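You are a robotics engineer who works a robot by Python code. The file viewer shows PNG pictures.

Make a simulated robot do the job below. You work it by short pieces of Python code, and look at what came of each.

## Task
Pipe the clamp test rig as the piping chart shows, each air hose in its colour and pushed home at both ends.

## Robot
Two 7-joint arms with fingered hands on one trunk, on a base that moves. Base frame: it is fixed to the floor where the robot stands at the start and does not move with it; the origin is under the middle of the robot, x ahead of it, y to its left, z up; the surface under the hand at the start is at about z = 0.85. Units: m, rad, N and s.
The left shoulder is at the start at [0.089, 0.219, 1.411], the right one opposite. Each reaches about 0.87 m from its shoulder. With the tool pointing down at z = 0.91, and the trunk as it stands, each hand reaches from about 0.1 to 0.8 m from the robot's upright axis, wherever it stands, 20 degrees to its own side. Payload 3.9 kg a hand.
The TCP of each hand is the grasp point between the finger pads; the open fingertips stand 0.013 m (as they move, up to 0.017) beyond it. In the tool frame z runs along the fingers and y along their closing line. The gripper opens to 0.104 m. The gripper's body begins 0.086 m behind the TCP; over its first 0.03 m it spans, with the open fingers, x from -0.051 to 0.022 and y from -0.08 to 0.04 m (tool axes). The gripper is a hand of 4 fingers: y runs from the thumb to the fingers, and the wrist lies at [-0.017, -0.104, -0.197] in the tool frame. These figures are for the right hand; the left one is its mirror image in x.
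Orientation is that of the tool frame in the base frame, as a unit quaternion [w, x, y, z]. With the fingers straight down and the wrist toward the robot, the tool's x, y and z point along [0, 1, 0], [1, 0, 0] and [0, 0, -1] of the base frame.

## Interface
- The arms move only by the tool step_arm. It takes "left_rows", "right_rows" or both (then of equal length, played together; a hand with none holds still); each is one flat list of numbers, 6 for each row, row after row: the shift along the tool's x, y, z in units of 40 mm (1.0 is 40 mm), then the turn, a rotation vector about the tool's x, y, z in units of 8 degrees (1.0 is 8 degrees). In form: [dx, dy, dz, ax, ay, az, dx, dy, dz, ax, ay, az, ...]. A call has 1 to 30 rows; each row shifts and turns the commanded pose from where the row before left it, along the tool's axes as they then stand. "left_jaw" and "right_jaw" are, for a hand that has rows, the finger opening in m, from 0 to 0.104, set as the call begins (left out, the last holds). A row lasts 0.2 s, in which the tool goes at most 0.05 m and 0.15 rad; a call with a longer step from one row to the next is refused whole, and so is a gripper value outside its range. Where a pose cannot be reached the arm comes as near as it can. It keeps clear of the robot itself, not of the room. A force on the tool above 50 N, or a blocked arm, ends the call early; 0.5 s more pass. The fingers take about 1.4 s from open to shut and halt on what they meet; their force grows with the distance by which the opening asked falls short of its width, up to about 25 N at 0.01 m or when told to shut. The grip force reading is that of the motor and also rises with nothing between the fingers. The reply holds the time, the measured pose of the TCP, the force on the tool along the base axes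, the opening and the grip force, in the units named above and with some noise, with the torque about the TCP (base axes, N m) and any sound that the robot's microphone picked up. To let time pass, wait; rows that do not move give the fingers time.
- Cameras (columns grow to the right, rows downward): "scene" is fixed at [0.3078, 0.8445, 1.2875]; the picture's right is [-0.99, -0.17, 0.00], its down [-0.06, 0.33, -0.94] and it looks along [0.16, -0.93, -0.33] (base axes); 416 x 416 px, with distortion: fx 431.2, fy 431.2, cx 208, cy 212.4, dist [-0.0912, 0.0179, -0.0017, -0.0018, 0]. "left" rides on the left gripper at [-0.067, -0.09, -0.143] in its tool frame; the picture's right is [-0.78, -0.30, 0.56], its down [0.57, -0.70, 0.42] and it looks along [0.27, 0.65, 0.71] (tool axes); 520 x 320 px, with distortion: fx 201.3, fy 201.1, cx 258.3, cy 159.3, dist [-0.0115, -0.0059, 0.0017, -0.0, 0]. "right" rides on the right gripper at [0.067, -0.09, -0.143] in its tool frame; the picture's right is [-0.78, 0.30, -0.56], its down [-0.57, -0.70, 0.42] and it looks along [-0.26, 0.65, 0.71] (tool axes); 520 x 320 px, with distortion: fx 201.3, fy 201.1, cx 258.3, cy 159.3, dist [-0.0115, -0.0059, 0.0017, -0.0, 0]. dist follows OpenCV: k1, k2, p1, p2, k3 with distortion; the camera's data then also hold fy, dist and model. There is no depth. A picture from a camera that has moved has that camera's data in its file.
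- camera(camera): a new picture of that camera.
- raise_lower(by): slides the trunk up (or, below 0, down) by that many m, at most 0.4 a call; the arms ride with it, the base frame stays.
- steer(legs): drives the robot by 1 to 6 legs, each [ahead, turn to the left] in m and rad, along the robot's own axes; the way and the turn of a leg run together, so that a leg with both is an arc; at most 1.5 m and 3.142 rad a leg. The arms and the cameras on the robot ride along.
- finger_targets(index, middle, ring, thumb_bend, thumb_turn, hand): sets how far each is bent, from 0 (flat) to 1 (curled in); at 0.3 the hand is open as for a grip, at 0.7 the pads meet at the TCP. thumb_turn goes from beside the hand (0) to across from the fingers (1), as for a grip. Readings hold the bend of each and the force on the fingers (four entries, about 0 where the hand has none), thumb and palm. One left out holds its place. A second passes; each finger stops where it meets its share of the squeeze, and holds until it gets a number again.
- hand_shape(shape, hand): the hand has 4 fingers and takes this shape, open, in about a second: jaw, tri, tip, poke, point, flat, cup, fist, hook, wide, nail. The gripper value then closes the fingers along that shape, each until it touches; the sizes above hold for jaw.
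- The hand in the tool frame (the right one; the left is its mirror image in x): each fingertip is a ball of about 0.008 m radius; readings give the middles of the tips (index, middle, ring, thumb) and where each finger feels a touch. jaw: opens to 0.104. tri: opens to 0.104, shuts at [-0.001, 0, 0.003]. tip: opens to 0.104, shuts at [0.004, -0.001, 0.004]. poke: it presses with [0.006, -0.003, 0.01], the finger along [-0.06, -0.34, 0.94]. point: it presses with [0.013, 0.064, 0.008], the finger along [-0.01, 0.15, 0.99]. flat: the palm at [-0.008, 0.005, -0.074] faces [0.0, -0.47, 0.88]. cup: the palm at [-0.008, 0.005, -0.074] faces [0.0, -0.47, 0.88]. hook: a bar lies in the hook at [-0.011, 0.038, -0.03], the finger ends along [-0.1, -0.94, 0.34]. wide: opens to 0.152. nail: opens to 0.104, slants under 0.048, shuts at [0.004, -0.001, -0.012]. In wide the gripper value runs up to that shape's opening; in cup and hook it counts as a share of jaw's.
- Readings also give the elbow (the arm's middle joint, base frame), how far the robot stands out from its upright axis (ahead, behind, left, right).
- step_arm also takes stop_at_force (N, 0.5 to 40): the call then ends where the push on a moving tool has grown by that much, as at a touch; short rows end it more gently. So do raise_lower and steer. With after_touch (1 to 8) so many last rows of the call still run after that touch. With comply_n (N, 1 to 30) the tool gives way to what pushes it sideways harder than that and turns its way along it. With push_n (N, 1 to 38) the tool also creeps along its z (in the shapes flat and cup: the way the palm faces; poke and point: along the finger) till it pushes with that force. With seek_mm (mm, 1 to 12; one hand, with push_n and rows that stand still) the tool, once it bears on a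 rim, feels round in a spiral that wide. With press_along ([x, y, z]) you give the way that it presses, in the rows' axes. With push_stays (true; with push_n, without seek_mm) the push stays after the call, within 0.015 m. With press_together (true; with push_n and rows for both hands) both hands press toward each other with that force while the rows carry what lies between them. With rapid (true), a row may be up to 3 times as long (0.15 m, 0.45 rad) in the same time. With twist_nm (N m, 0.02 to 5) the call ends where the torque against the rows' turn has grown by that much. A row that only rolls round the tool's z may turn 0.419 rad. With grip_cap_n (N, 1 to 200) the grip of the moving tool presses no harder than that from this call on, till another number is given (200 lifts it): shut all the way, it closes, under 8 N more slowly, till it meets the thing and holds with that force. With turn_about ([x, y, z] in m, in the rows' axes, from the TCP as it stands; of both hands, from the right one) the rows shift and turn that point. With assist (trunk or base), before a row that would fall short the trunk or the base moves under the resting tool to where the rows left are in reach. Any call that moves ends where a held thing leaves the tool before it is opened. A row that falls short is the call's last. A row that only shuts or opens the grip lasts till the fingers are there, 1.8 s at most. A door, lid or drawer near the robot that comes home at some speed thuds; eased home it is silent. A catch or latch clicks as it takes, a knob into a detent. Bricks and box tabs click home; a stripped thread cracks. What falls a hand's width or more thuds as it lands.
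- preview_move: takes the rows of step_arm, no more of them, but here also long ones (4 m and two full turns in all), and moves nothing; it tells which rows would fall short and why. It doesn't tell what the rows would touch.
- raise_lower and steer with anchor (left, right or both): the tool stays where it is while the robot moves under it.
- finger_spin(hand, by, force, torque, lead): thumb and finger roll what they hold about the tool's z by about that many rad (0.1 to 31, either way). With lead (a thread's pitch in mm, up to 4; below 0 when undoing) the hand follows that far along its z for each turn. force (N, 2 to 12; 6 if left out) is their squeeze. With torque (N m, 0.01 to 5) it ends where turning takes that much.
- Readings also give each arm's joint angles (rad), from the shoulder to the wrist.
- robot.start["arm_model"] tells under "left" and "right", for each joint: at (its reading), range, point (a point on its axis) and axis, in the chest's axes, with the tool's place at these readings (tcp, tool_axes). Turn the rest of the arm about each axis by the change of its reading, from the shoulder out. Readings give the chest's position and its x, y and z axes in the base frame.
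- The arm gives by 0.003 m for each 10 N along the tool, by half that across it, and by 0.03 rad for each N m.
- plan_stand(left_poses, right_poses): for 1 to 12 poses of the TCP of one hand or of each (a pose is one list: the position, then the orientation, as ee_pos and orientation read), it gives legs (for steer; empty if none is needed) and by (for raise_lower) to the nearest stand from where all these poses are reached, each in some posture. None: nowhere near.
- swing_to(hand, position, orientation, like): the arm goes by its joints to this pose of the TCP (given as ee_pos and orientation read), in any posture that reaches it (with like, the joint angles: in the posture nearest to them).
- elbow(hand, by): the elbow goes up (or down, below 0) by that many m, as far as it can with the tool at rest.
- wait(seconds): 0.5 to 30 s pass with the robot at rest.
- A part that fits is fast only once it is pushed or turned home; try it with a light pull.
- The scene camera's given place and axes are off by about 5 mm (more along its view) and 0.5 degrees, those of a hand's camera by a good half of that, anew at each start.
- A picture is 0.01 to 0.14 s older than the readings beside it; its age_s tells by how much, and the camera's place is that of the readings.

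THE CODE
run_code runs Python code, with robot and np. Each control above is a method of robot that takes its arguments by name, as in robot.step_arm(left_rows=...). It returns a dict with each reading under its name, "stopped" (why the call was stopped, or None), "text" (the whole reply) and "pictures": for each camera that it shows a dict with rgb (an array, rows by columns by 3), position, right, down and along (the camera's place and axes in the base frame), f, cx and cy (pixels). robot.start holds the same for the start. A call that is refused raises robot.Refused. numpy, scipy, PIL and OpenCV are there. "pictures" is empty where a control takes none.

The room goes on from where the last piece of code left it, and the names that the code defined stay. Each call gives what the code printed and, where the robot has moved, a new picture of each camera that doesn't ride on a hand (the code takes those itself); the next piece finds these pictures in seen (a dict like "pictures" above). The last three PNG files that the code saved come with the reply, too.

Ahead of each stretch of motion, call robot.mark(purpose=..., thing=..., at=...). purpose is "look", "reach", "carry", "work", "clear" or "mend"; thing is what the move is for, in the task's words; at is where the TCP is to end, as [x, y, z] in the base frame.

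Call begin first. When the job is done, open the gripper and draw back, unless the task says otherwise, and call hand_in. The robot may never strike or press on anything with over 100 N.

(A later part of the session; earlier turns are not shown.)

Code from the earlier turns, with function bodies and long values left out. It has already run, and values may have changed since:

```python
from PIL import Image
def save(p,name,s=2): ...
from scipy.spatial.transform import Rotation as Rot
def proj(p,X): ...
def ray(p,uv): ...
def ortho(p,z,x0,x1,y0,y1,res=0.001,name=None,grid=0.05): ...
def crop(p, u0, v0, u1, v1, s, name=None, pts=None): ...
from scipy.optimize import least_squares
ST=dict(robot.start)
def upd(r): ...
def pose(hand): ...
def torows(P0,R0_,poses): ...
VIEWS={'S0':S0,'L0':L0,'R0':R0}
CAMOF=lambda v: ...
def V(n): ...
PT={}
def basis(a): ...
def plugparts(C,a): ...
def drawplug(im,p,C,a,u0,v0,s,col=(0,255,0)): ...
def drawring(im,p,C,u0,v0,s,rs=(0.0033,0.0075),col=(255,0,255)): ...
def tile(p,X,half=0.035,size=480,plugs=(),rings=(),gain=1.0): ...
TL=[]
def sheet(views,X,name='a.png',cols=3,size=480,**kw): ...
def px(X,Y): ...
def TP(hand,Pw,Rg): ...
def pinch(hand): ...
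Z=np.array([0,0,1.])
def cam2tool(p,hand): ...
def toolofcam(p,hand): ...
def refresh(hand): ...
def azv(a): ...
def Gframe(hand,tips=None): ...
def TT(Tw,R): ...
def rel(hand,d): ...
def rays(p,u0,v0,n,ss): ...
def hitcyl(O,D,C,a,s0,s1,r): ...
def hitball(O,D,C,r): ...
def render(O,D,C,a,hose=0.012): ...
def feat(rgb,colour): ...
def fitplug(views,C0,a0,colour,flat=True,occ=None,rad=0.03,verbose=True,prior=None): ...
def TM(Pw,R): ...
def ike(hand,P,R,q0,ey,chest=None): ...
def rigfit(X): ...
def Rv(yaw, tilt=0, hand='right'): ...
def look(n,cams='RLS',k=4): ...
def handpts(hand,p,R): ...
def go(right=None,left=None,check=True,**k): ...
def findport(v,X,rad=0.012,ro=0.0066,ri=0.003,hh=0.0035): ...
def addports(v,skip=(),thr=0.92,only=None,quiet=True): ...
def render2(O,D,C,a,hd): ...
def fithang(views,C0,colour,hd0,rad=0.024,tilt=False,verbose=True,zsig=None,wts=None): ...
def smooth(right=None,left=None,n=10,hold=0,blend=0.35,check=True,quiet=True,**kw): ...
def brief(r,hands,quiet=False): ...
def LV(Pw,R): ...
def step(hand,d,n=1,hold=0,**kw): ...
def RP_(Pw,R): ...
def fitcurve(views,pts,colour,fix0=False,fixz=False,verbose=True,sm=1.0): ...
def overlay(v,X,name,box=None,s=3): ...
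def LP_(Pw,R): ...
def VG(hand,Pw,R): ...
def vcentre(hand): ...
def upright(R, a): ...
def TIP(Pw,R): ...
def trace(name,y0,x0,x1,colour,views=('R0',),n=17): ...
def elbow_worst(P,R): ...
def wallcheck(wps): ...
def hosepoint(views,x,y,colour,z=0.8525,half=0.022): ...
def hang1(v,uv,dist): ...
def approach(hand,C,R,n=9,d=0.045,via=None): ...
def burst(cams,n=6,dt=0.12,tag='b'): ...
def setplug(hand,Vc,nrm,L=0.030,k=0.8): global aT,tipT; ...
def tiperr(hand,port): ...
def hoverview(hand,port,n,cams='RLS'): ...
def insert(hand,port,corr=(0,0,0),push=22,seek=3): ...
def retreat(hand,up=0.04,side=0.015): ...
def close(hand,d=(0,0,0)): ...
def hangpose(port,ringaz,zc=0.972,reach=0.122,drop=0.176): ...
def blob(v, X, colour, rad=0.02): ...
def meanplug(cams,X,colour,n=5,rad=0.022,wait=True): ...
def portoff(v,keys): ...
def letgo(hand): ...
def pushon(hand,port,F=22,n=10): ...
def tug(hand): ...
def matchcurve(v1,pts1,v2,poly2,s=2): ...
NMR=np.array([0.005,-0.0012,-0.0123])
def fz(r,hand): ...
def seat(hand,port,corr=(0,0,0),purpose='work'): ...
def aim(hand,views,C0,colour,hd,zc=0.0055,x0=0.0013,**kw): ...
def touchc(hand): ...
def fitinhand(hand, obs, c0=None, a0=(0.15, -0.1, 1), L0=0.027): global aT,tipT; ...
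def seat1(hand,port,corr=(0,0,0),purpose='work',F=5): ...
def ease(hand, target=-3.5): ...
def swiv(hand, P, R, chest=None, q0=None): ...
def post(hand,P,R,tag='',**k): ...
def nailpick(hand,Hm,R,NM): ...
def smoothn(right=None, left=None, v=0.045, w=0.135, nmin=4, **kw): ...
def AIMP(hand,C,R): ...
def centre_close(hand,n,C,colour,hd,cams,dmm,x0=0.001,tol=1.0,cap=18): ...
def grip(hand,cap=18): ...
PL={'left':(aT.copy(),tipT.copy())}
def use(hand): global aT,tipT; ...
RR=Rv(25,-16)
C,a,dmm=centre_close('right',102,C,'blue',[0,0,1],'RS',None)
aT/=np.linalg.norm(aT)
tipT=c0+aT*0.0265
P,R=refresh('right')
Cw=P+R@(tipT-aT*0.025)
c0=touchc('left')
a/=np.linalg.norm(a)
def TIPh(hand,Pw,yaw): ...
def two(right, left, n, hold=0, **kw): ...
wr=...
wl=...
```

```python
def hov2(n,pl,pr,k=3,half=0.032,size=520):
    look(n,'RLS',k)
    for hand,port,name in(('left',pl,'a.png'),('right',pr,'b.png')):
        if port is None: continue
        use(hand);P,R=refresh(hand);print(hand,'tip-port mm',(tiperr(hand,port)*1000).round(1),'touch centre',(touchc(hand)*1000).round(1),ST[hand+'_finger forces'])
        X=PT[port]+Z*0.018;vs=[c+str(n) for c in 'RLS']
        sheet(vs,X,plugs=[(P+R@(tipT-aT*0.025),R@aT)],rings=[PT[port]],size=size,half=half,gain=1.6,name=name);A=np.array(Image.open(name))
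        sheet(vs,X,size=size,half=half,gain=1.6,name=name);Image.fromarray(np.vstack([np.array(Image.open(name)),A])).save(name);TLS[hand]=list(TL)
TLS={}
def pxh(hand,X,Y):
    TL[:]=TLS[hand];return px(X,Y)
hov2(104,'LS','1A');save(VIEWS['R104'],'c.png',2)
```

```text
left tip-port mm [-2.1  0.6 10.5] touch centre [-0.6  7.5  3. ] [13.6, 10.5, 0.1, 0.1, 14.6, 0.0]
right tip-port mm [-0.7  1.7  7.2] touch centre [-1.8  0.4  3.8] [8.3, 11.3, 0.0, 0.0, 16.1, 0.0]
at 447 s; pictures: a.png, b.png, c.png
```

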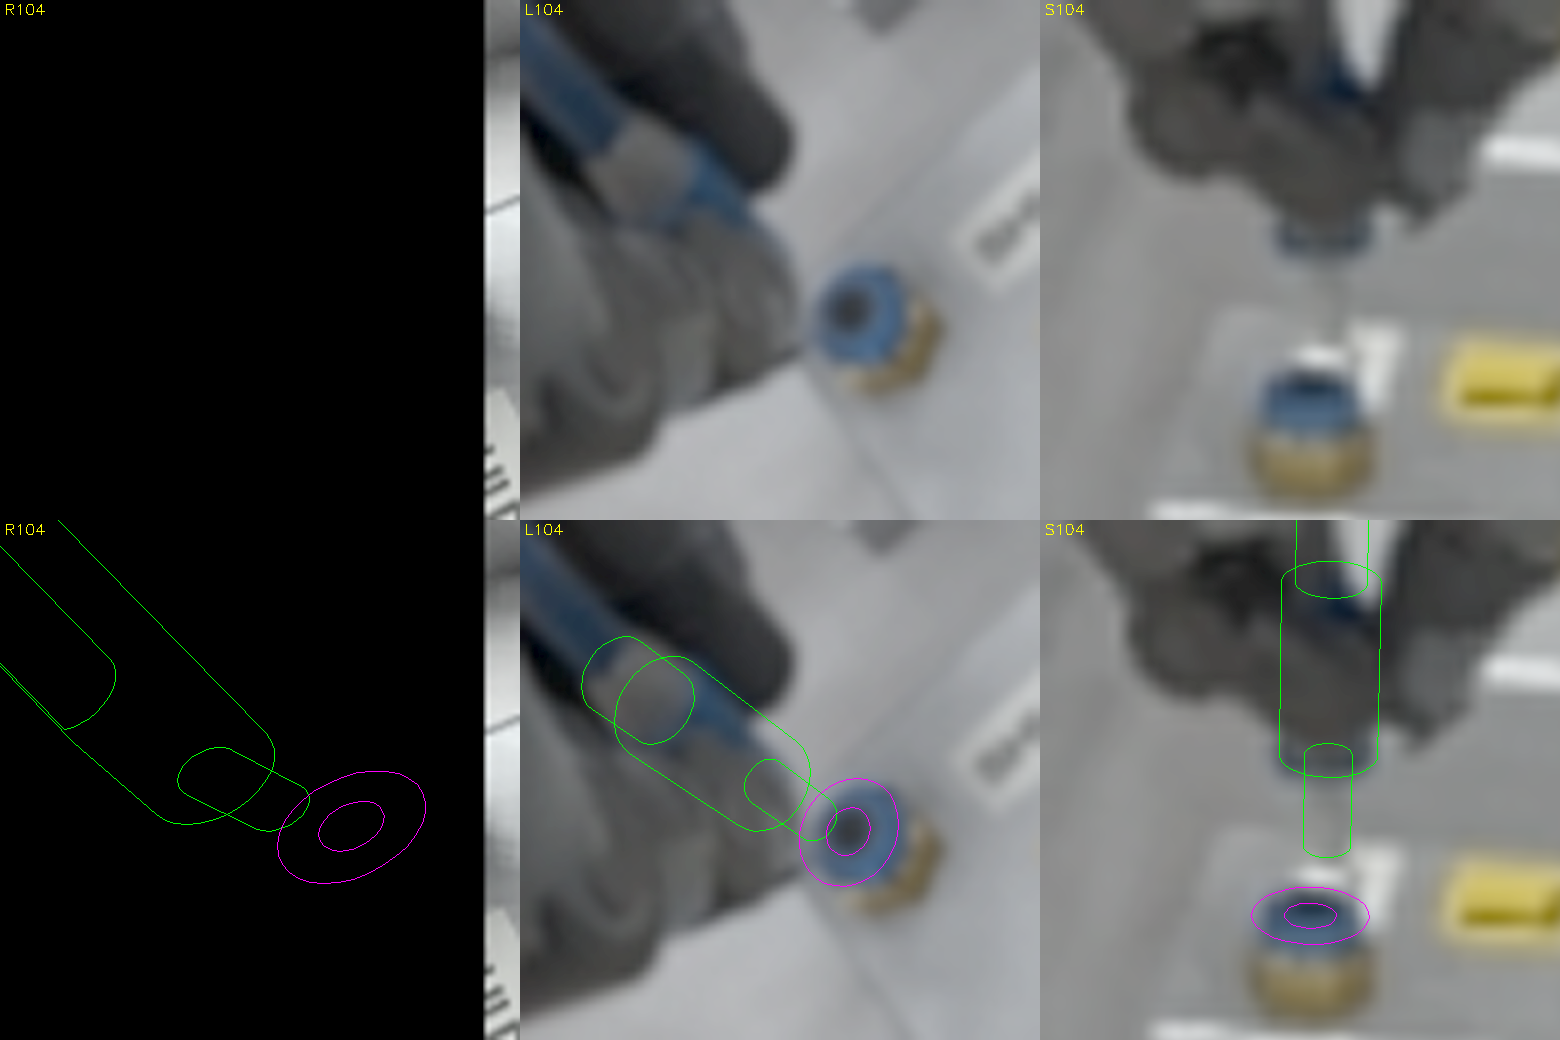

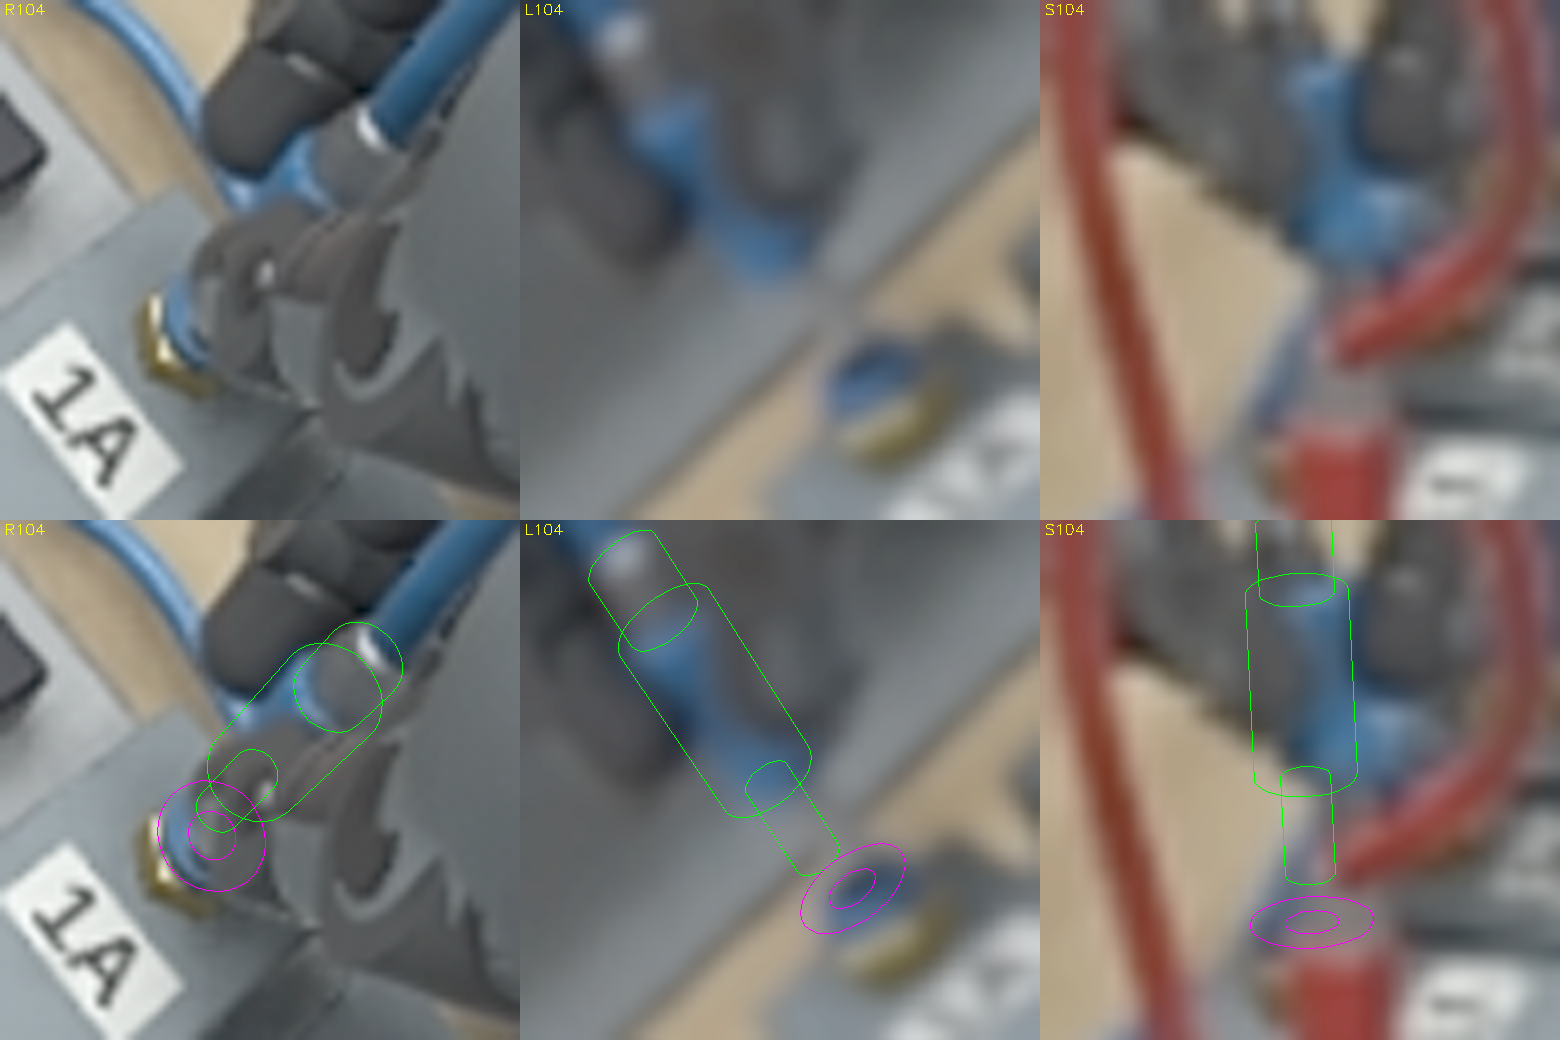

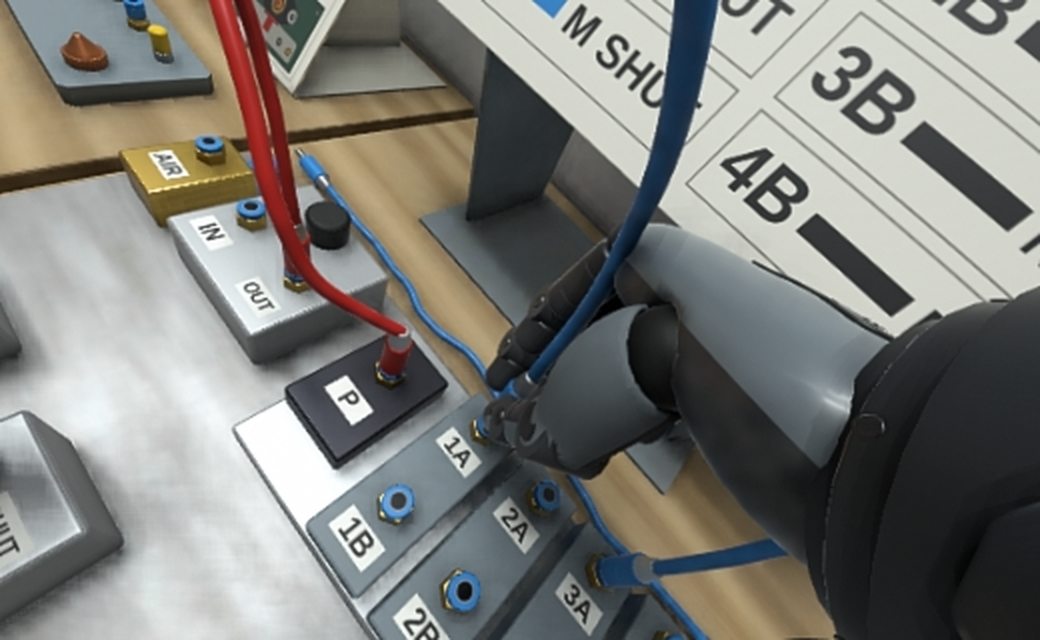

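```python
def zoomv(v,X,half=0.022,size=800,name='a.png',plugs=(),rings=()):
    sheet([v],X,size=size,half=half,name=name);A=np.array(Image.open(name)).astype(np.float32)
    lo,hi=np.percentile(A,[8,92]);G=A.mean(2,keepdims=True);B=np.clip((G-lo)/(hi-lo)*230+10+(A-G)*3.5,0,255).astype(np.uint8)
    B2=B.copy();_,g,*_=TL[0]
    for C,a in plugs: drawplug(B2,V(v),np.array(C,float),a,*g)
    for C in rings: drawring(B2,V(v),np.array(C,float),*g)
    Image.fromarray(np.hstack([B,B2])).save(name)
look(105,'L',8);use('left');P,R=refresh('left')
zoomv('L105',PT['LS']+Z*0.025,plugs=[(P+R@(tipT-aT*0.025),R@aT)],rings=[PT['LS']])
use('right');P,R=refresh('right')
zoomv('L105',PT['1A']+Z*0.02,half=0.03,plugs=[(P+R@(tipT-aT*0.025),R@aT)],rings=[PT['1A']],name='b.png')
```

```text
at 447 s; pictures: a.png, b.png
```

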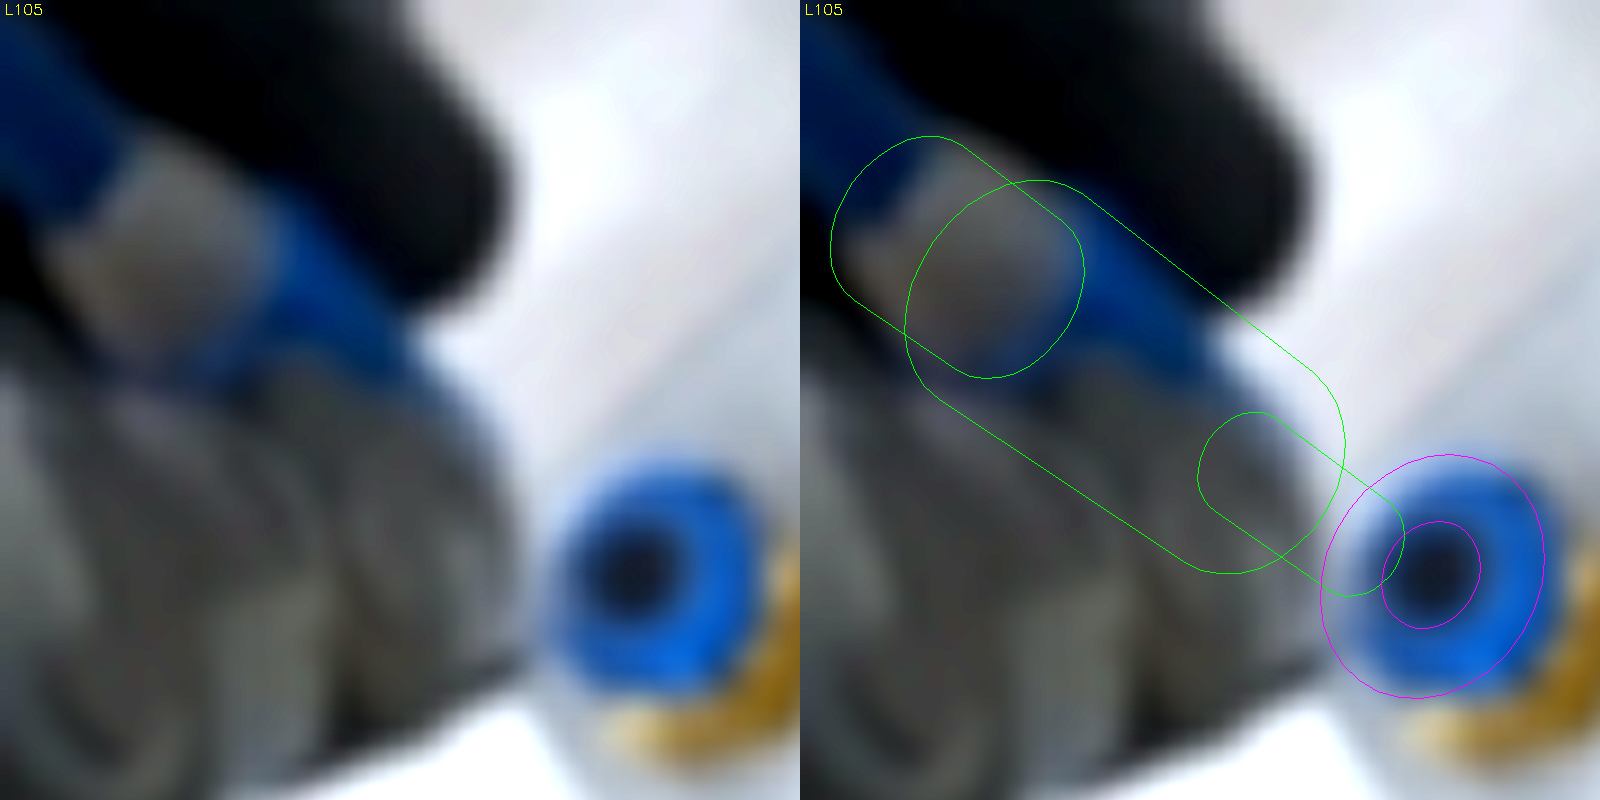

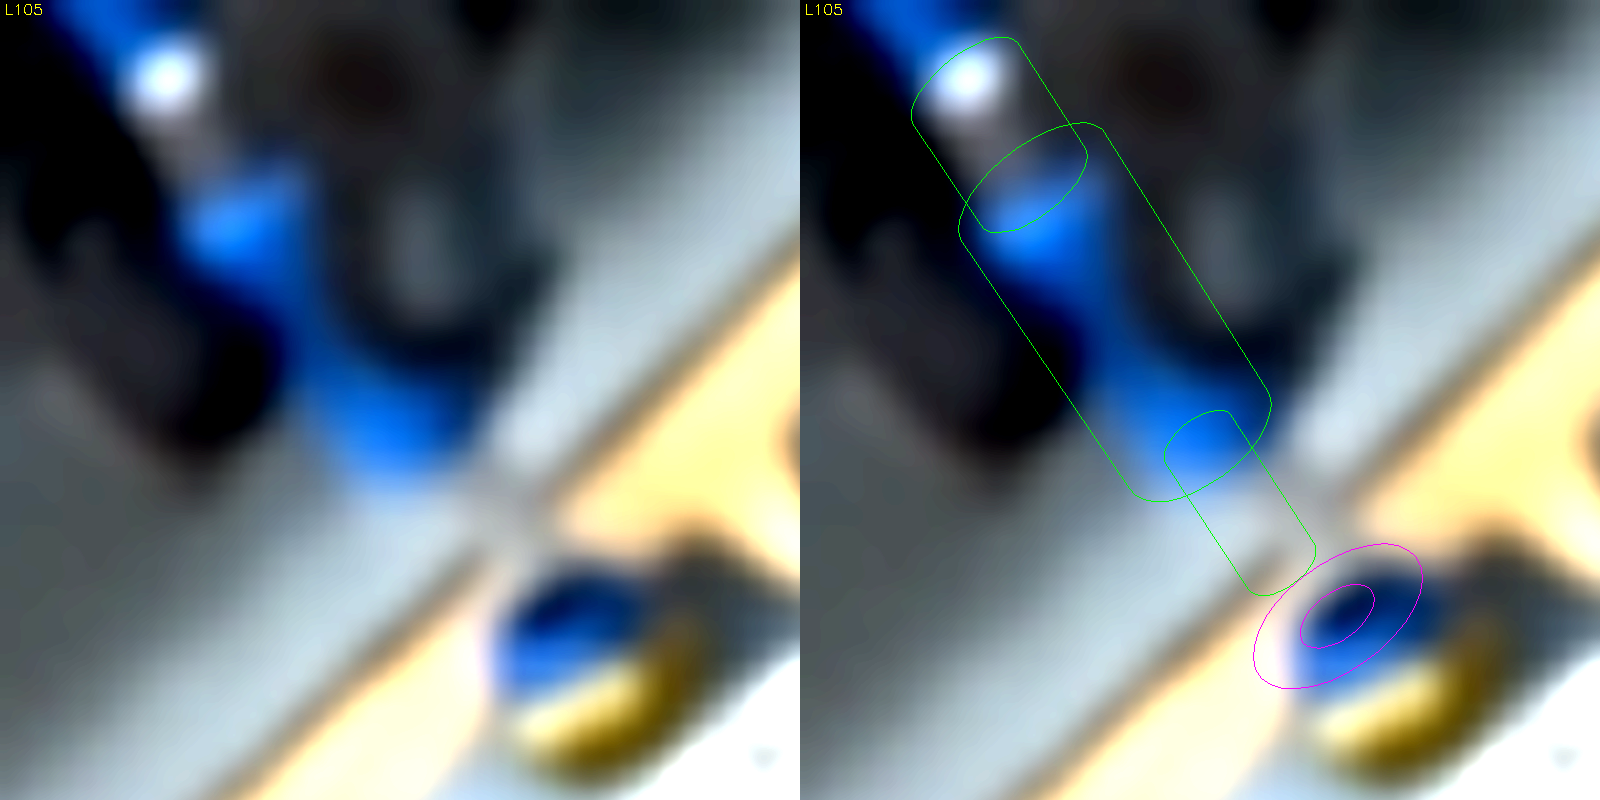

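```python
def fitinhand(hand,obs,c0=None,a0=(0.15,-0.1),L0=0.026,sa=0.3):
    # obs: (view,uv,s): s = place along the plug from the tip, or 'e' = on the sleeve's edge, 'a' = on the axis
    global aT,tipT
    c0=touchc(hand) if c0 is None else c0;P,R=refresh(hand)
    def un(x):
        a=np.array([x[0],x[1],1.]);a/=np.linalg.norm(a);return c0+np.r_[x[3:5],0]*0.001+a*x[2]*0.001,a
    def ob(x):
        tip,a=un(x);o=[];T=P+R@tip;A=R@a
        for v,uv,s in obs:
            p=V(v);w={'R':0.5,'L':0.6,'S':0.6}[v[0]]
            if isinstance(s,str):
                d=ray(p,uv);n=np.cross(d,A);n/=np.linalg.norm(n);ds=(T-p['position'])@n
                o.append(((abs(ds)-0.0062) if s=='e' else ds)*p['f']/np.linalg.norm(T-p['position'])/w)
            else: o+=list((proj(p,T-A*s)[0]-uv)/w)
        return np.array(o)
    s=least_squares(lambda x:np.r_[ob(x),x[3:5]/0.8,(x[2]-L0*1000)/2,(x[:2]-np.array(a0[:2]))/sa],[a0[0],a0[1],L0*1000,0,0]);tipT,aT=un(s.x);PL[hand]=(aT.copy(),tipT.copy())
    print('  c0',(c0*1000).round(1),'x',s.x.round(2),'res',ob(s.x).round(1),'tip',(tipT*1000).round(1))
zoomv('L105',PT['LS']+Z*0.025,name='c.png');o=[(*px(100,192),0.046),(*px(315,212),'e'),(*px(415,335),'e'),(*px(482,435),'e')]
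o+=[(*pxh('left',1323,245),0.013),(*pxh('left',1322,325),'a')]
fitinhand('left',o);P,R=pose('left');print((tiperr('left','LS')*1000).round(1),R@aT)
zoomv('L105',PT['LS']+Z*0.025,plugs=[(P+R@(tipT-aT*0.025),R@aT)],rings=[PT['LS']],name='c.png')
```

```text
c0 [-0.6  7.5  3. ] x [ 0.18 -0.12 26.32  0.97 -0.22] res [ 0.7 -0.5  0.8  0.3 -1.  -0.  -0.3 -0.1] tip [ 5.1  4.3 28.8]
[-2.1  5.2 10.9] [-0.0326  0.1219 -0.992 ]
at 447 s; pictures: c.png
```

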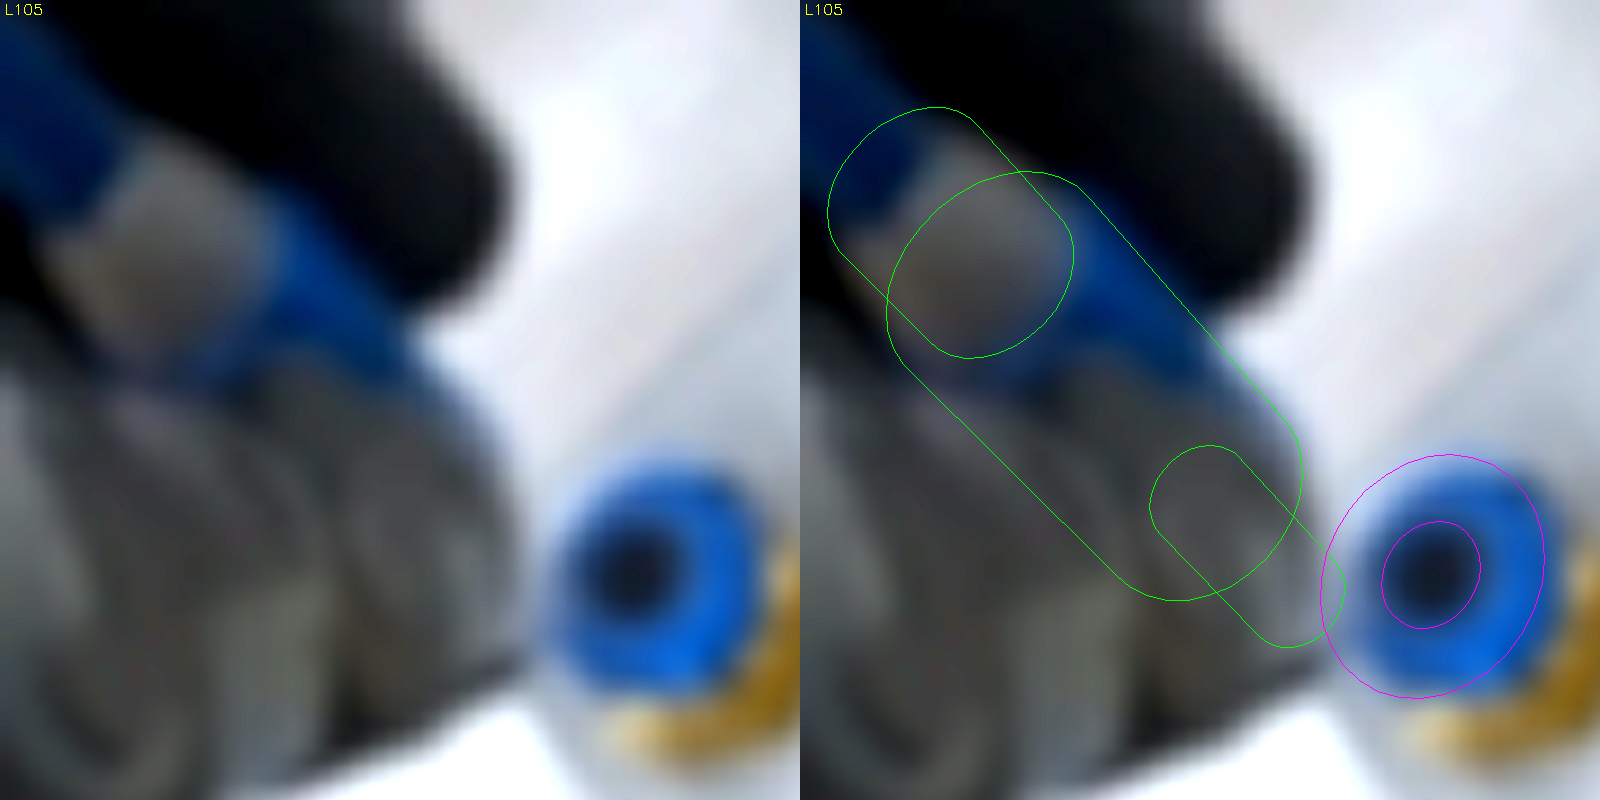

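```python
def align(corrL=(0,0,0),corrR=(0,0,0),pl=None,pr=None,h=0.0015):
    rows={}
    for hand,port,c in(('left',pl,corrL),('right',pr,corrR)):
        if port is None: continue
        a,t=PL[hand];P,R=refresh(hand);R2=upright(R,a);P2=PT[port]+Z*h-np.array(c)*0.001-R2@t
        T0=P+R@t;T1=P2+R2@t;ps=[]
        for f,g in((0.45,0.2),(0.9,0.55),(1,1)):
            Rm=Rot.from_rotvec(f*Rot.from_matrix(R2@R.T).as_rotvec()).as_matrix()@R;Tm=T0+(T1-T0)*np.array([f,f,g]);ps.append((Tm-Rm@t,Rm))
        rows[hand+'_rows']=torows(P,R,ps)
    r=upd(robot.step_arm(**rows));brief(r,(),True)
    for hand,port,c in(('left',pl,corrL),('right',pr,corrR)):
        if port: use(hand);print('  ',hand,'tip-port mm',(tiperr(hand,port)*1000+c).round(1))
def probe(hand,port,F=7,n=5):
    use(hand);robot.mark(purpose='work',thing='plug pushed home in '+port,at=[float(x) for x in pose(hand)[0]-Z*(tiperr(hand,port)[2]+0.013)])
    pushon(hand,port,F=F,n=n);print('   mean F',ST[hand+'_mean force'],'touch centre',(touchc(hand)*1000).round(1));return tiperr(hand,port)[2]*1000
align(corrR=(-0.8,-0.6,0),pl='LS',pr='1A')
dz=probe('right','1A')
```

```text
left tip-port mm [-0.  -0.1  1.3]
   right tip-port mm [ 0.  -0.7  2.1]
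  448.9 right [0.5535, 0.0625, 0.9403] F [1.3, 0.8, 6.1] open 0.0051 grip 18.3 ff [8.4, 12.7, 0.0, 0.0, 17.4, 0.0]
  dt 1.4 tip-port mm [ 1.5 -0.  -0.7]
   mean F [0.88, 0.3, 4.93] touch centre [-1.6  0.7  3.8]
at 449 s; pictures: scene
```

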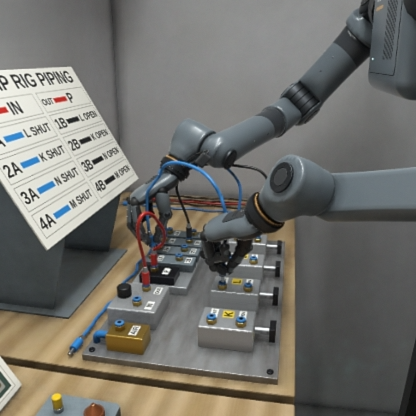

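```python
look(106,'RLS',6);use('right');P,R=refresh('right');pg=[(P+R@(tipT-aT*0.025),R@aT)]
zoomv('L106',PT['1A']+Z*0.015,half=0.03,size=700,plugs=pg,rings=[PT['1A']],name='a.png')
zoomv('R106',PT['1A']+Z*0.02,half=0.022,size=700,plugs=pg,rings=[PT['1A']],name='b.png')
zoomv('S106',PT['1A']+Z*0.015,half=0.03,size=700,plugs=pg,rings=[PT['1A']],name='c.png')
```

```text
at 449 s; pictures: a.png, b.png, c.png
```

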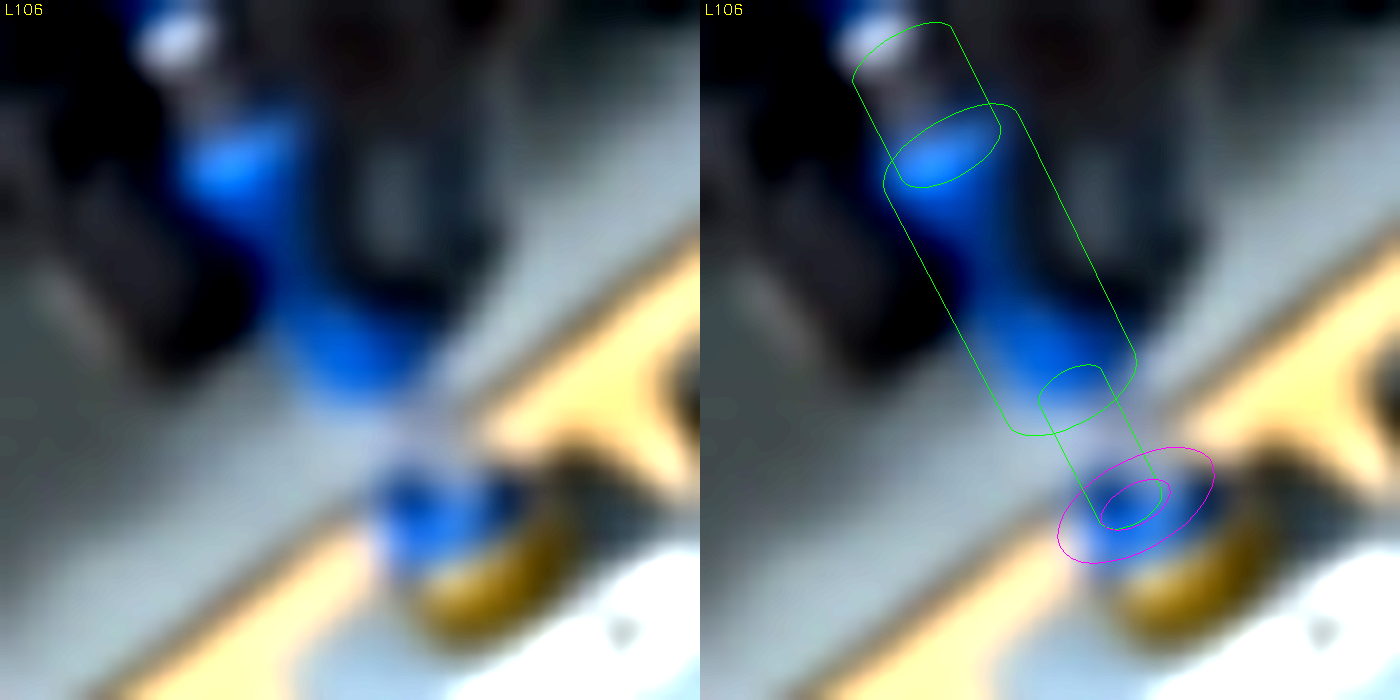

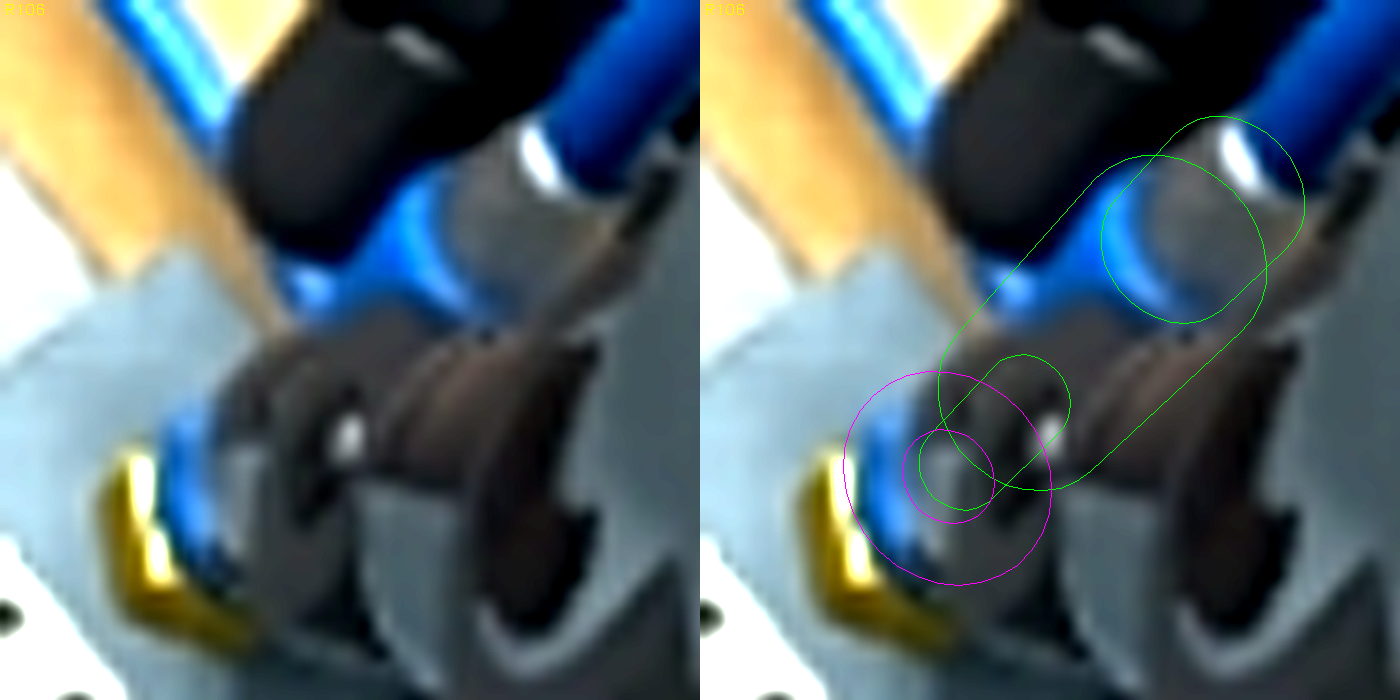

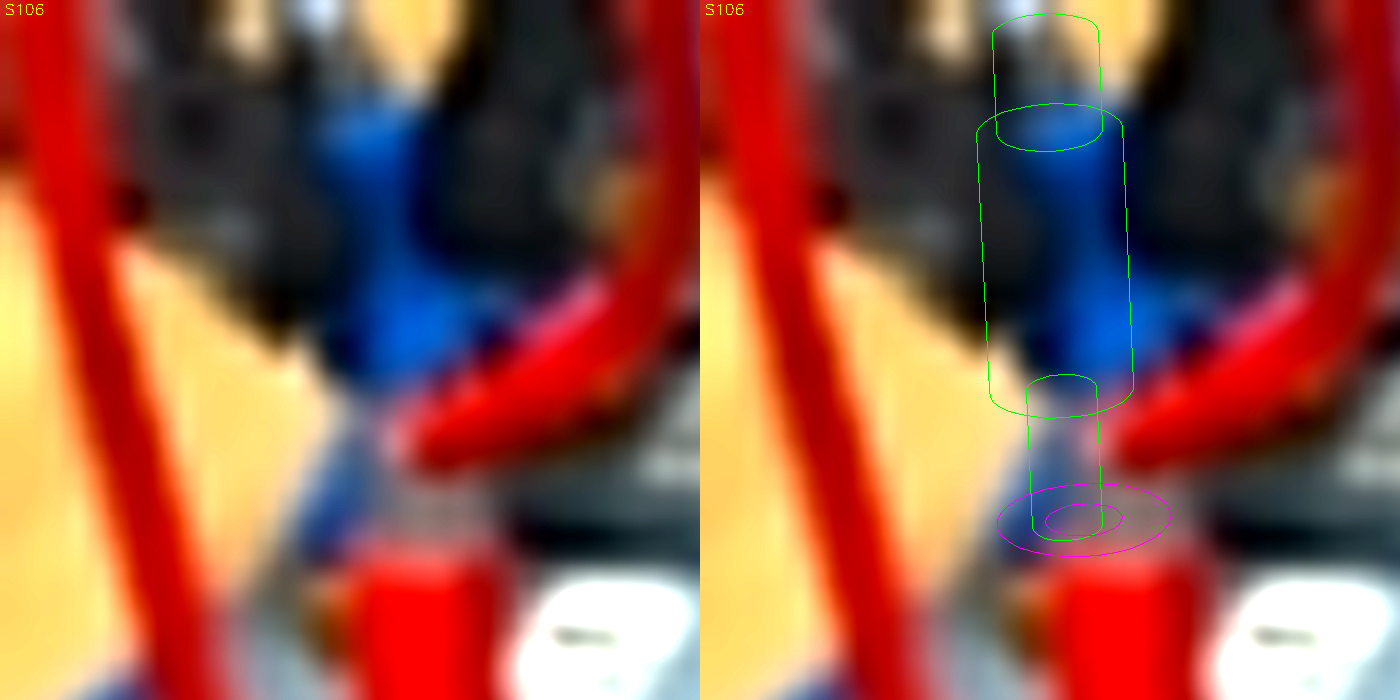

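```python
def seek(hand,port,mm=3,push=26):
    use(hand);t0=ST['t'];r=upd(robot.step_arm(**{hand+'_rows':[0]*6*5},push_n=push,seek_mm=mm,press_along=[float(x) for x in aT]));brief(r,(hand,))
    print('  dt',round(r['t']-t0,1),'tip-port mm',(tiperr(hand,port)*1000).round(1),'touch centre',(touchc(hand)*1000).round(1));return 'snap' in r['text']
ok=seek('right','1A');print(ok)
```

```text
>> ['the right tool went since the first touch: [0.0005, 0.0023, -0.0176]', 'heard: snap', 'stopped in row 5 (right hand): it sank and bears again, or is held from two sides; the commanded pose is now the measured one']
  457.2 right [0.5543, 0.0642, 0.9231] F [-4.5, -2.1, 4.8] open 0.0038 grip 18.1 ff [9.2, 20.4, 0.0, 0.0, 18.7, 0.0]
  dt 8.3 tip-port mm [  1.1   2.7 -16.7] touch centre [-3.  -0.7  3.5]
True
at 457 s; pictures: scene
```

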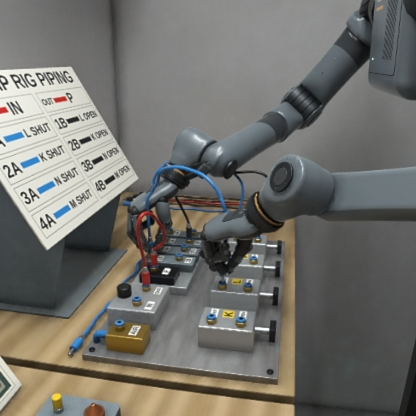

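```python
def home(hand,port,F=26,n=7):
    use(hand);r=upd(robot.step_arm(**{hand+'_rows':[0]*6*n},push_n=F,press_along=[float(x) for x in aT]));brief(r,(hand,));print('  tip-port mm',(tiperr(hand,port)*1000).round(1));return 'snap' in r['text']
dz=probe('left','LS')
if dz<-3: print(home('left','LS'))
```

```text
458.7 left [0.3855, 0.1718, 0.9394] F [-0.4, 1.3, 5.2] open 0.0005 grip 17.8 ff [14.5, 12.2, 0.0, 0.0, 15.6, 0.1]
  dt 1.5 tip-port mm [ 0.7 -0.6 -3.9]
   mean F [0.5, 1.22, 2.69] touch centre [-0.2  6.9  3.3]
  >> ['heard: snap']
  460.5 left [0.3836, 0.1715, 0.9253] F [-6.5, 2.4, 23.6] open 0.0019 grip 17.7 ff [15.1, 14.8, 0.0, 0.1, 22.0, 0.0]
  tip-port mm [  0.5  -1.4 -15.9]
True
at 460 s; pictures: scene
```

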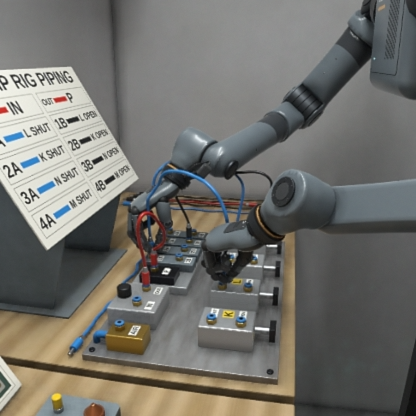

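```python
def ease2(hands=('left','right'),target=-4.5):
    F={h_:float(ST[h_+'_force'][2]) for h_ in hands};k={h_:2.4 for h_ in hands}
    for i in range(3):
        rows={};d={}
        for h_ in hands:
            d[h_]=0 if F[h_]<target+2.2 else min((F[h_]-target)/k[h_],11.5);v=-PL[h_][0]*d[h_]*0.001/0.04;rows[h_+'_rows']=[float(v[0]),float(v[1]),float(v[2]),0,0,0]+[0.]*12
        if not any(d.values()): return True
        r=upd(robot.step_arm(**rows));brief(r,(),True)
        if 'pop' in r['text'] or r['stopped']: return False
        for h_ in hands:
            F2=(float(r[h_+'_mean force'][2])+float(r[h_+'_force'][2]))/2;print('  ',h_,'up',round(d[h_],1),'F',round(F2,1),'z',r[h_+'_ee_pos'][2])
            if d[h_]>2: k[h_]=float(np.clip((F[h_]-F2)/d[h_],1.4,2.8))
            F[h_]=F2
    return all(f<0 for f in F.values())
print(ease2())
```

```text
left up 11.5 F 1.0 z 0.9271
   right up 2.4 F 0.2 z 0.9233
   left up 2.8 F -3.4 z 0.9274
   right up 3.4 F -5.3 z 0.9243
True
at 462 s; pictures: scene
```

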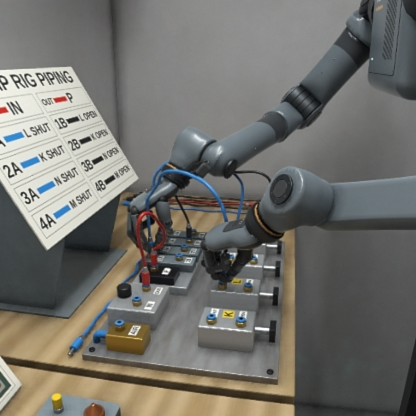

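```python
Hm,az=hosepoint(['R90','R99'],0.525,-0.374,'blue',half=0.016);print(Hm,az)
def out(hand,side=0.022,up=0.02):
    P,R=refresh(hand);m=1 if hand=='left' else -1;s=m*R[:,0]*[1,1,0];return (P+s/np.linalg.norm(s)*side+Z*up,R)
robot.mark(purpose='clear',thing='blue hose 1A to L SHUT',at=[0.565,0.02,1.15])
r=upd(robot.step_arm(left_rows=[0]*6,right_rows=[0]*6,left_jaw=0.026,right_jaw=0.026));brief(r,('left','right'))
Rp=Rv(72);hov=(np.array([Hm[0],Hm[1]+0.004,0.8585+0.042])-Rp@NMR,Rp)
wr=[out('right',0.012,0.03),VG('right',[0.57,0.035,1.10],Rv(25,-6)),VG('right',[0.585,-0.06,1.15],Rv(35,0)),VG('right',[0.585,-0.20,1.06],Rv(52,0)),hov]
wl=[out('left',0.025,0.02),VG('left',[0.415,0.20,1.03],Rv(-25,-8,'left')),VG('left',[0.45,0.18,1.12],Rv(-30,-6,'left')),VG('left',[0.475,0.13,1.165],Rv(-28,-5,'left')),VG('left',[0.50,0.06,1.17],Rv(-24,-5,'left'))]
robot.mark(purpose='reach',thing='blue hose for 2A to K SHUT',at=[float(x) for x in hov[0]])
r=two(wr,wl,29,dur=[0.5,1,0.8,1.1,1.7],dry=True)
```

```text
[ 0.5251 -0.3737  0.8525] -14.21527813284745
  463.9 left [0.3812, 0.1706, 0.9275] F [-0.2, 0.3, 0.3] open 0.0284 grip 0.1 ff [0.0, 0.0, 0.1, 0.0, 0.0, 0.0]
  463.9 right [0.5536, 0.0639, 0.9243] F [0.7, -1.1, -0.6] open 0.0267 grip 0.0 ff [0.1, 0.0, 0.0, 0.1, 0.0, 0.1]
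   right max step 0.037 0.065
   worst elbow -0.459
   left max step 0.029 0.062
   plug distance [0.2  0.22 0.23 0.24 0.27 0.31 0.37 0.42 0.48 0.52]
every row is in reach
left fingertips at the last pose, as now bent (base frame): [[0.516, 0.043, 1.172], [0.524, 0.061, 1.171], [0.507, 0.094, 1.227], [0.48, 0.068, 1.172]]
right fingertips at the last pose, as now bent (base frame): [[0.531, -0.346, 0.887], [0.55, -0.352, 0.887], [0.56, -0.384, 0.945], [0.527, -0.39, 0.888]]
at 464 s; pictures: scene
```

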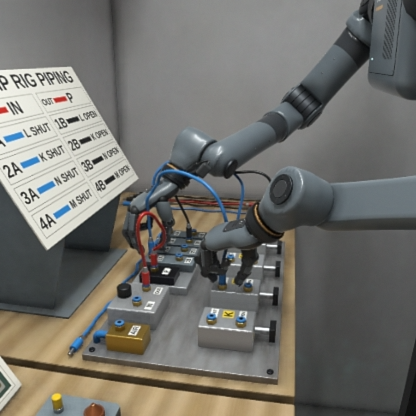

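```python
r=two(wr,wl,27,dur=[0.5,1,0.8,1.1,1.7],left_jaw=0.032)
r=upd(robot.hand_shape(shape='nail',hand='right'));print(r['stands out'])
look(107,'RLS',3);save(VIEWS['L107'],'b.png',2);crop(VIEWS['S107'],100,110,310,320,4,'c.png')
im=ortho(V('R107'),0.8525,0.36,0.70,-0.53,-0.28,res=0.0004,name='a.png',grid=0.02)
for x in(0.515,0.53,0.545): print(hosepoint(['R107'],x,-0.375,'blue',half=0.016))
```

```text
right max step 0.04 0.068
   worst elbow -0.459
   left max step 0.031 0.065
   plug distance [0.2  0.22 0.23 0.24 0.28 0.33 0.39 0.45 0.51]
  ELBOW near wall 0.525
  470.0 right [0.5335, -0.3689, 0.8913] F [-0.3, 0.7, -0.8] open 0.0268 grip 0.1 ff [0.1, 0.1, 0.0, 0.1, 0.0, 0.1]
  470.0 left [0.4998, 0.0588, 1.1761] F [-0.4, -0.3, -0.9] open 0.0327 grip 0.1 ff [0.1, 0.0, 0.0, 0.1, 0.0, 0.1]
   err right [2.5 0.7 2.3]
   err left [ 0.6 -0.1  1.8]
[0.589, 0.235, 0.504, 0.525]
(array([ 0.5149, -0.3725,  0.8525]), np.float64(-10.703402526360742))
(array([ 0.5299, -0.376 ,  0.8525]), np.float64(-14.686709046821052))
(array([ 0.545 , -0.3794,  0.8525]), np.float64(-14.576813925972319))
at 471 s; pictures: scene, b.png, c.png, a.png
```

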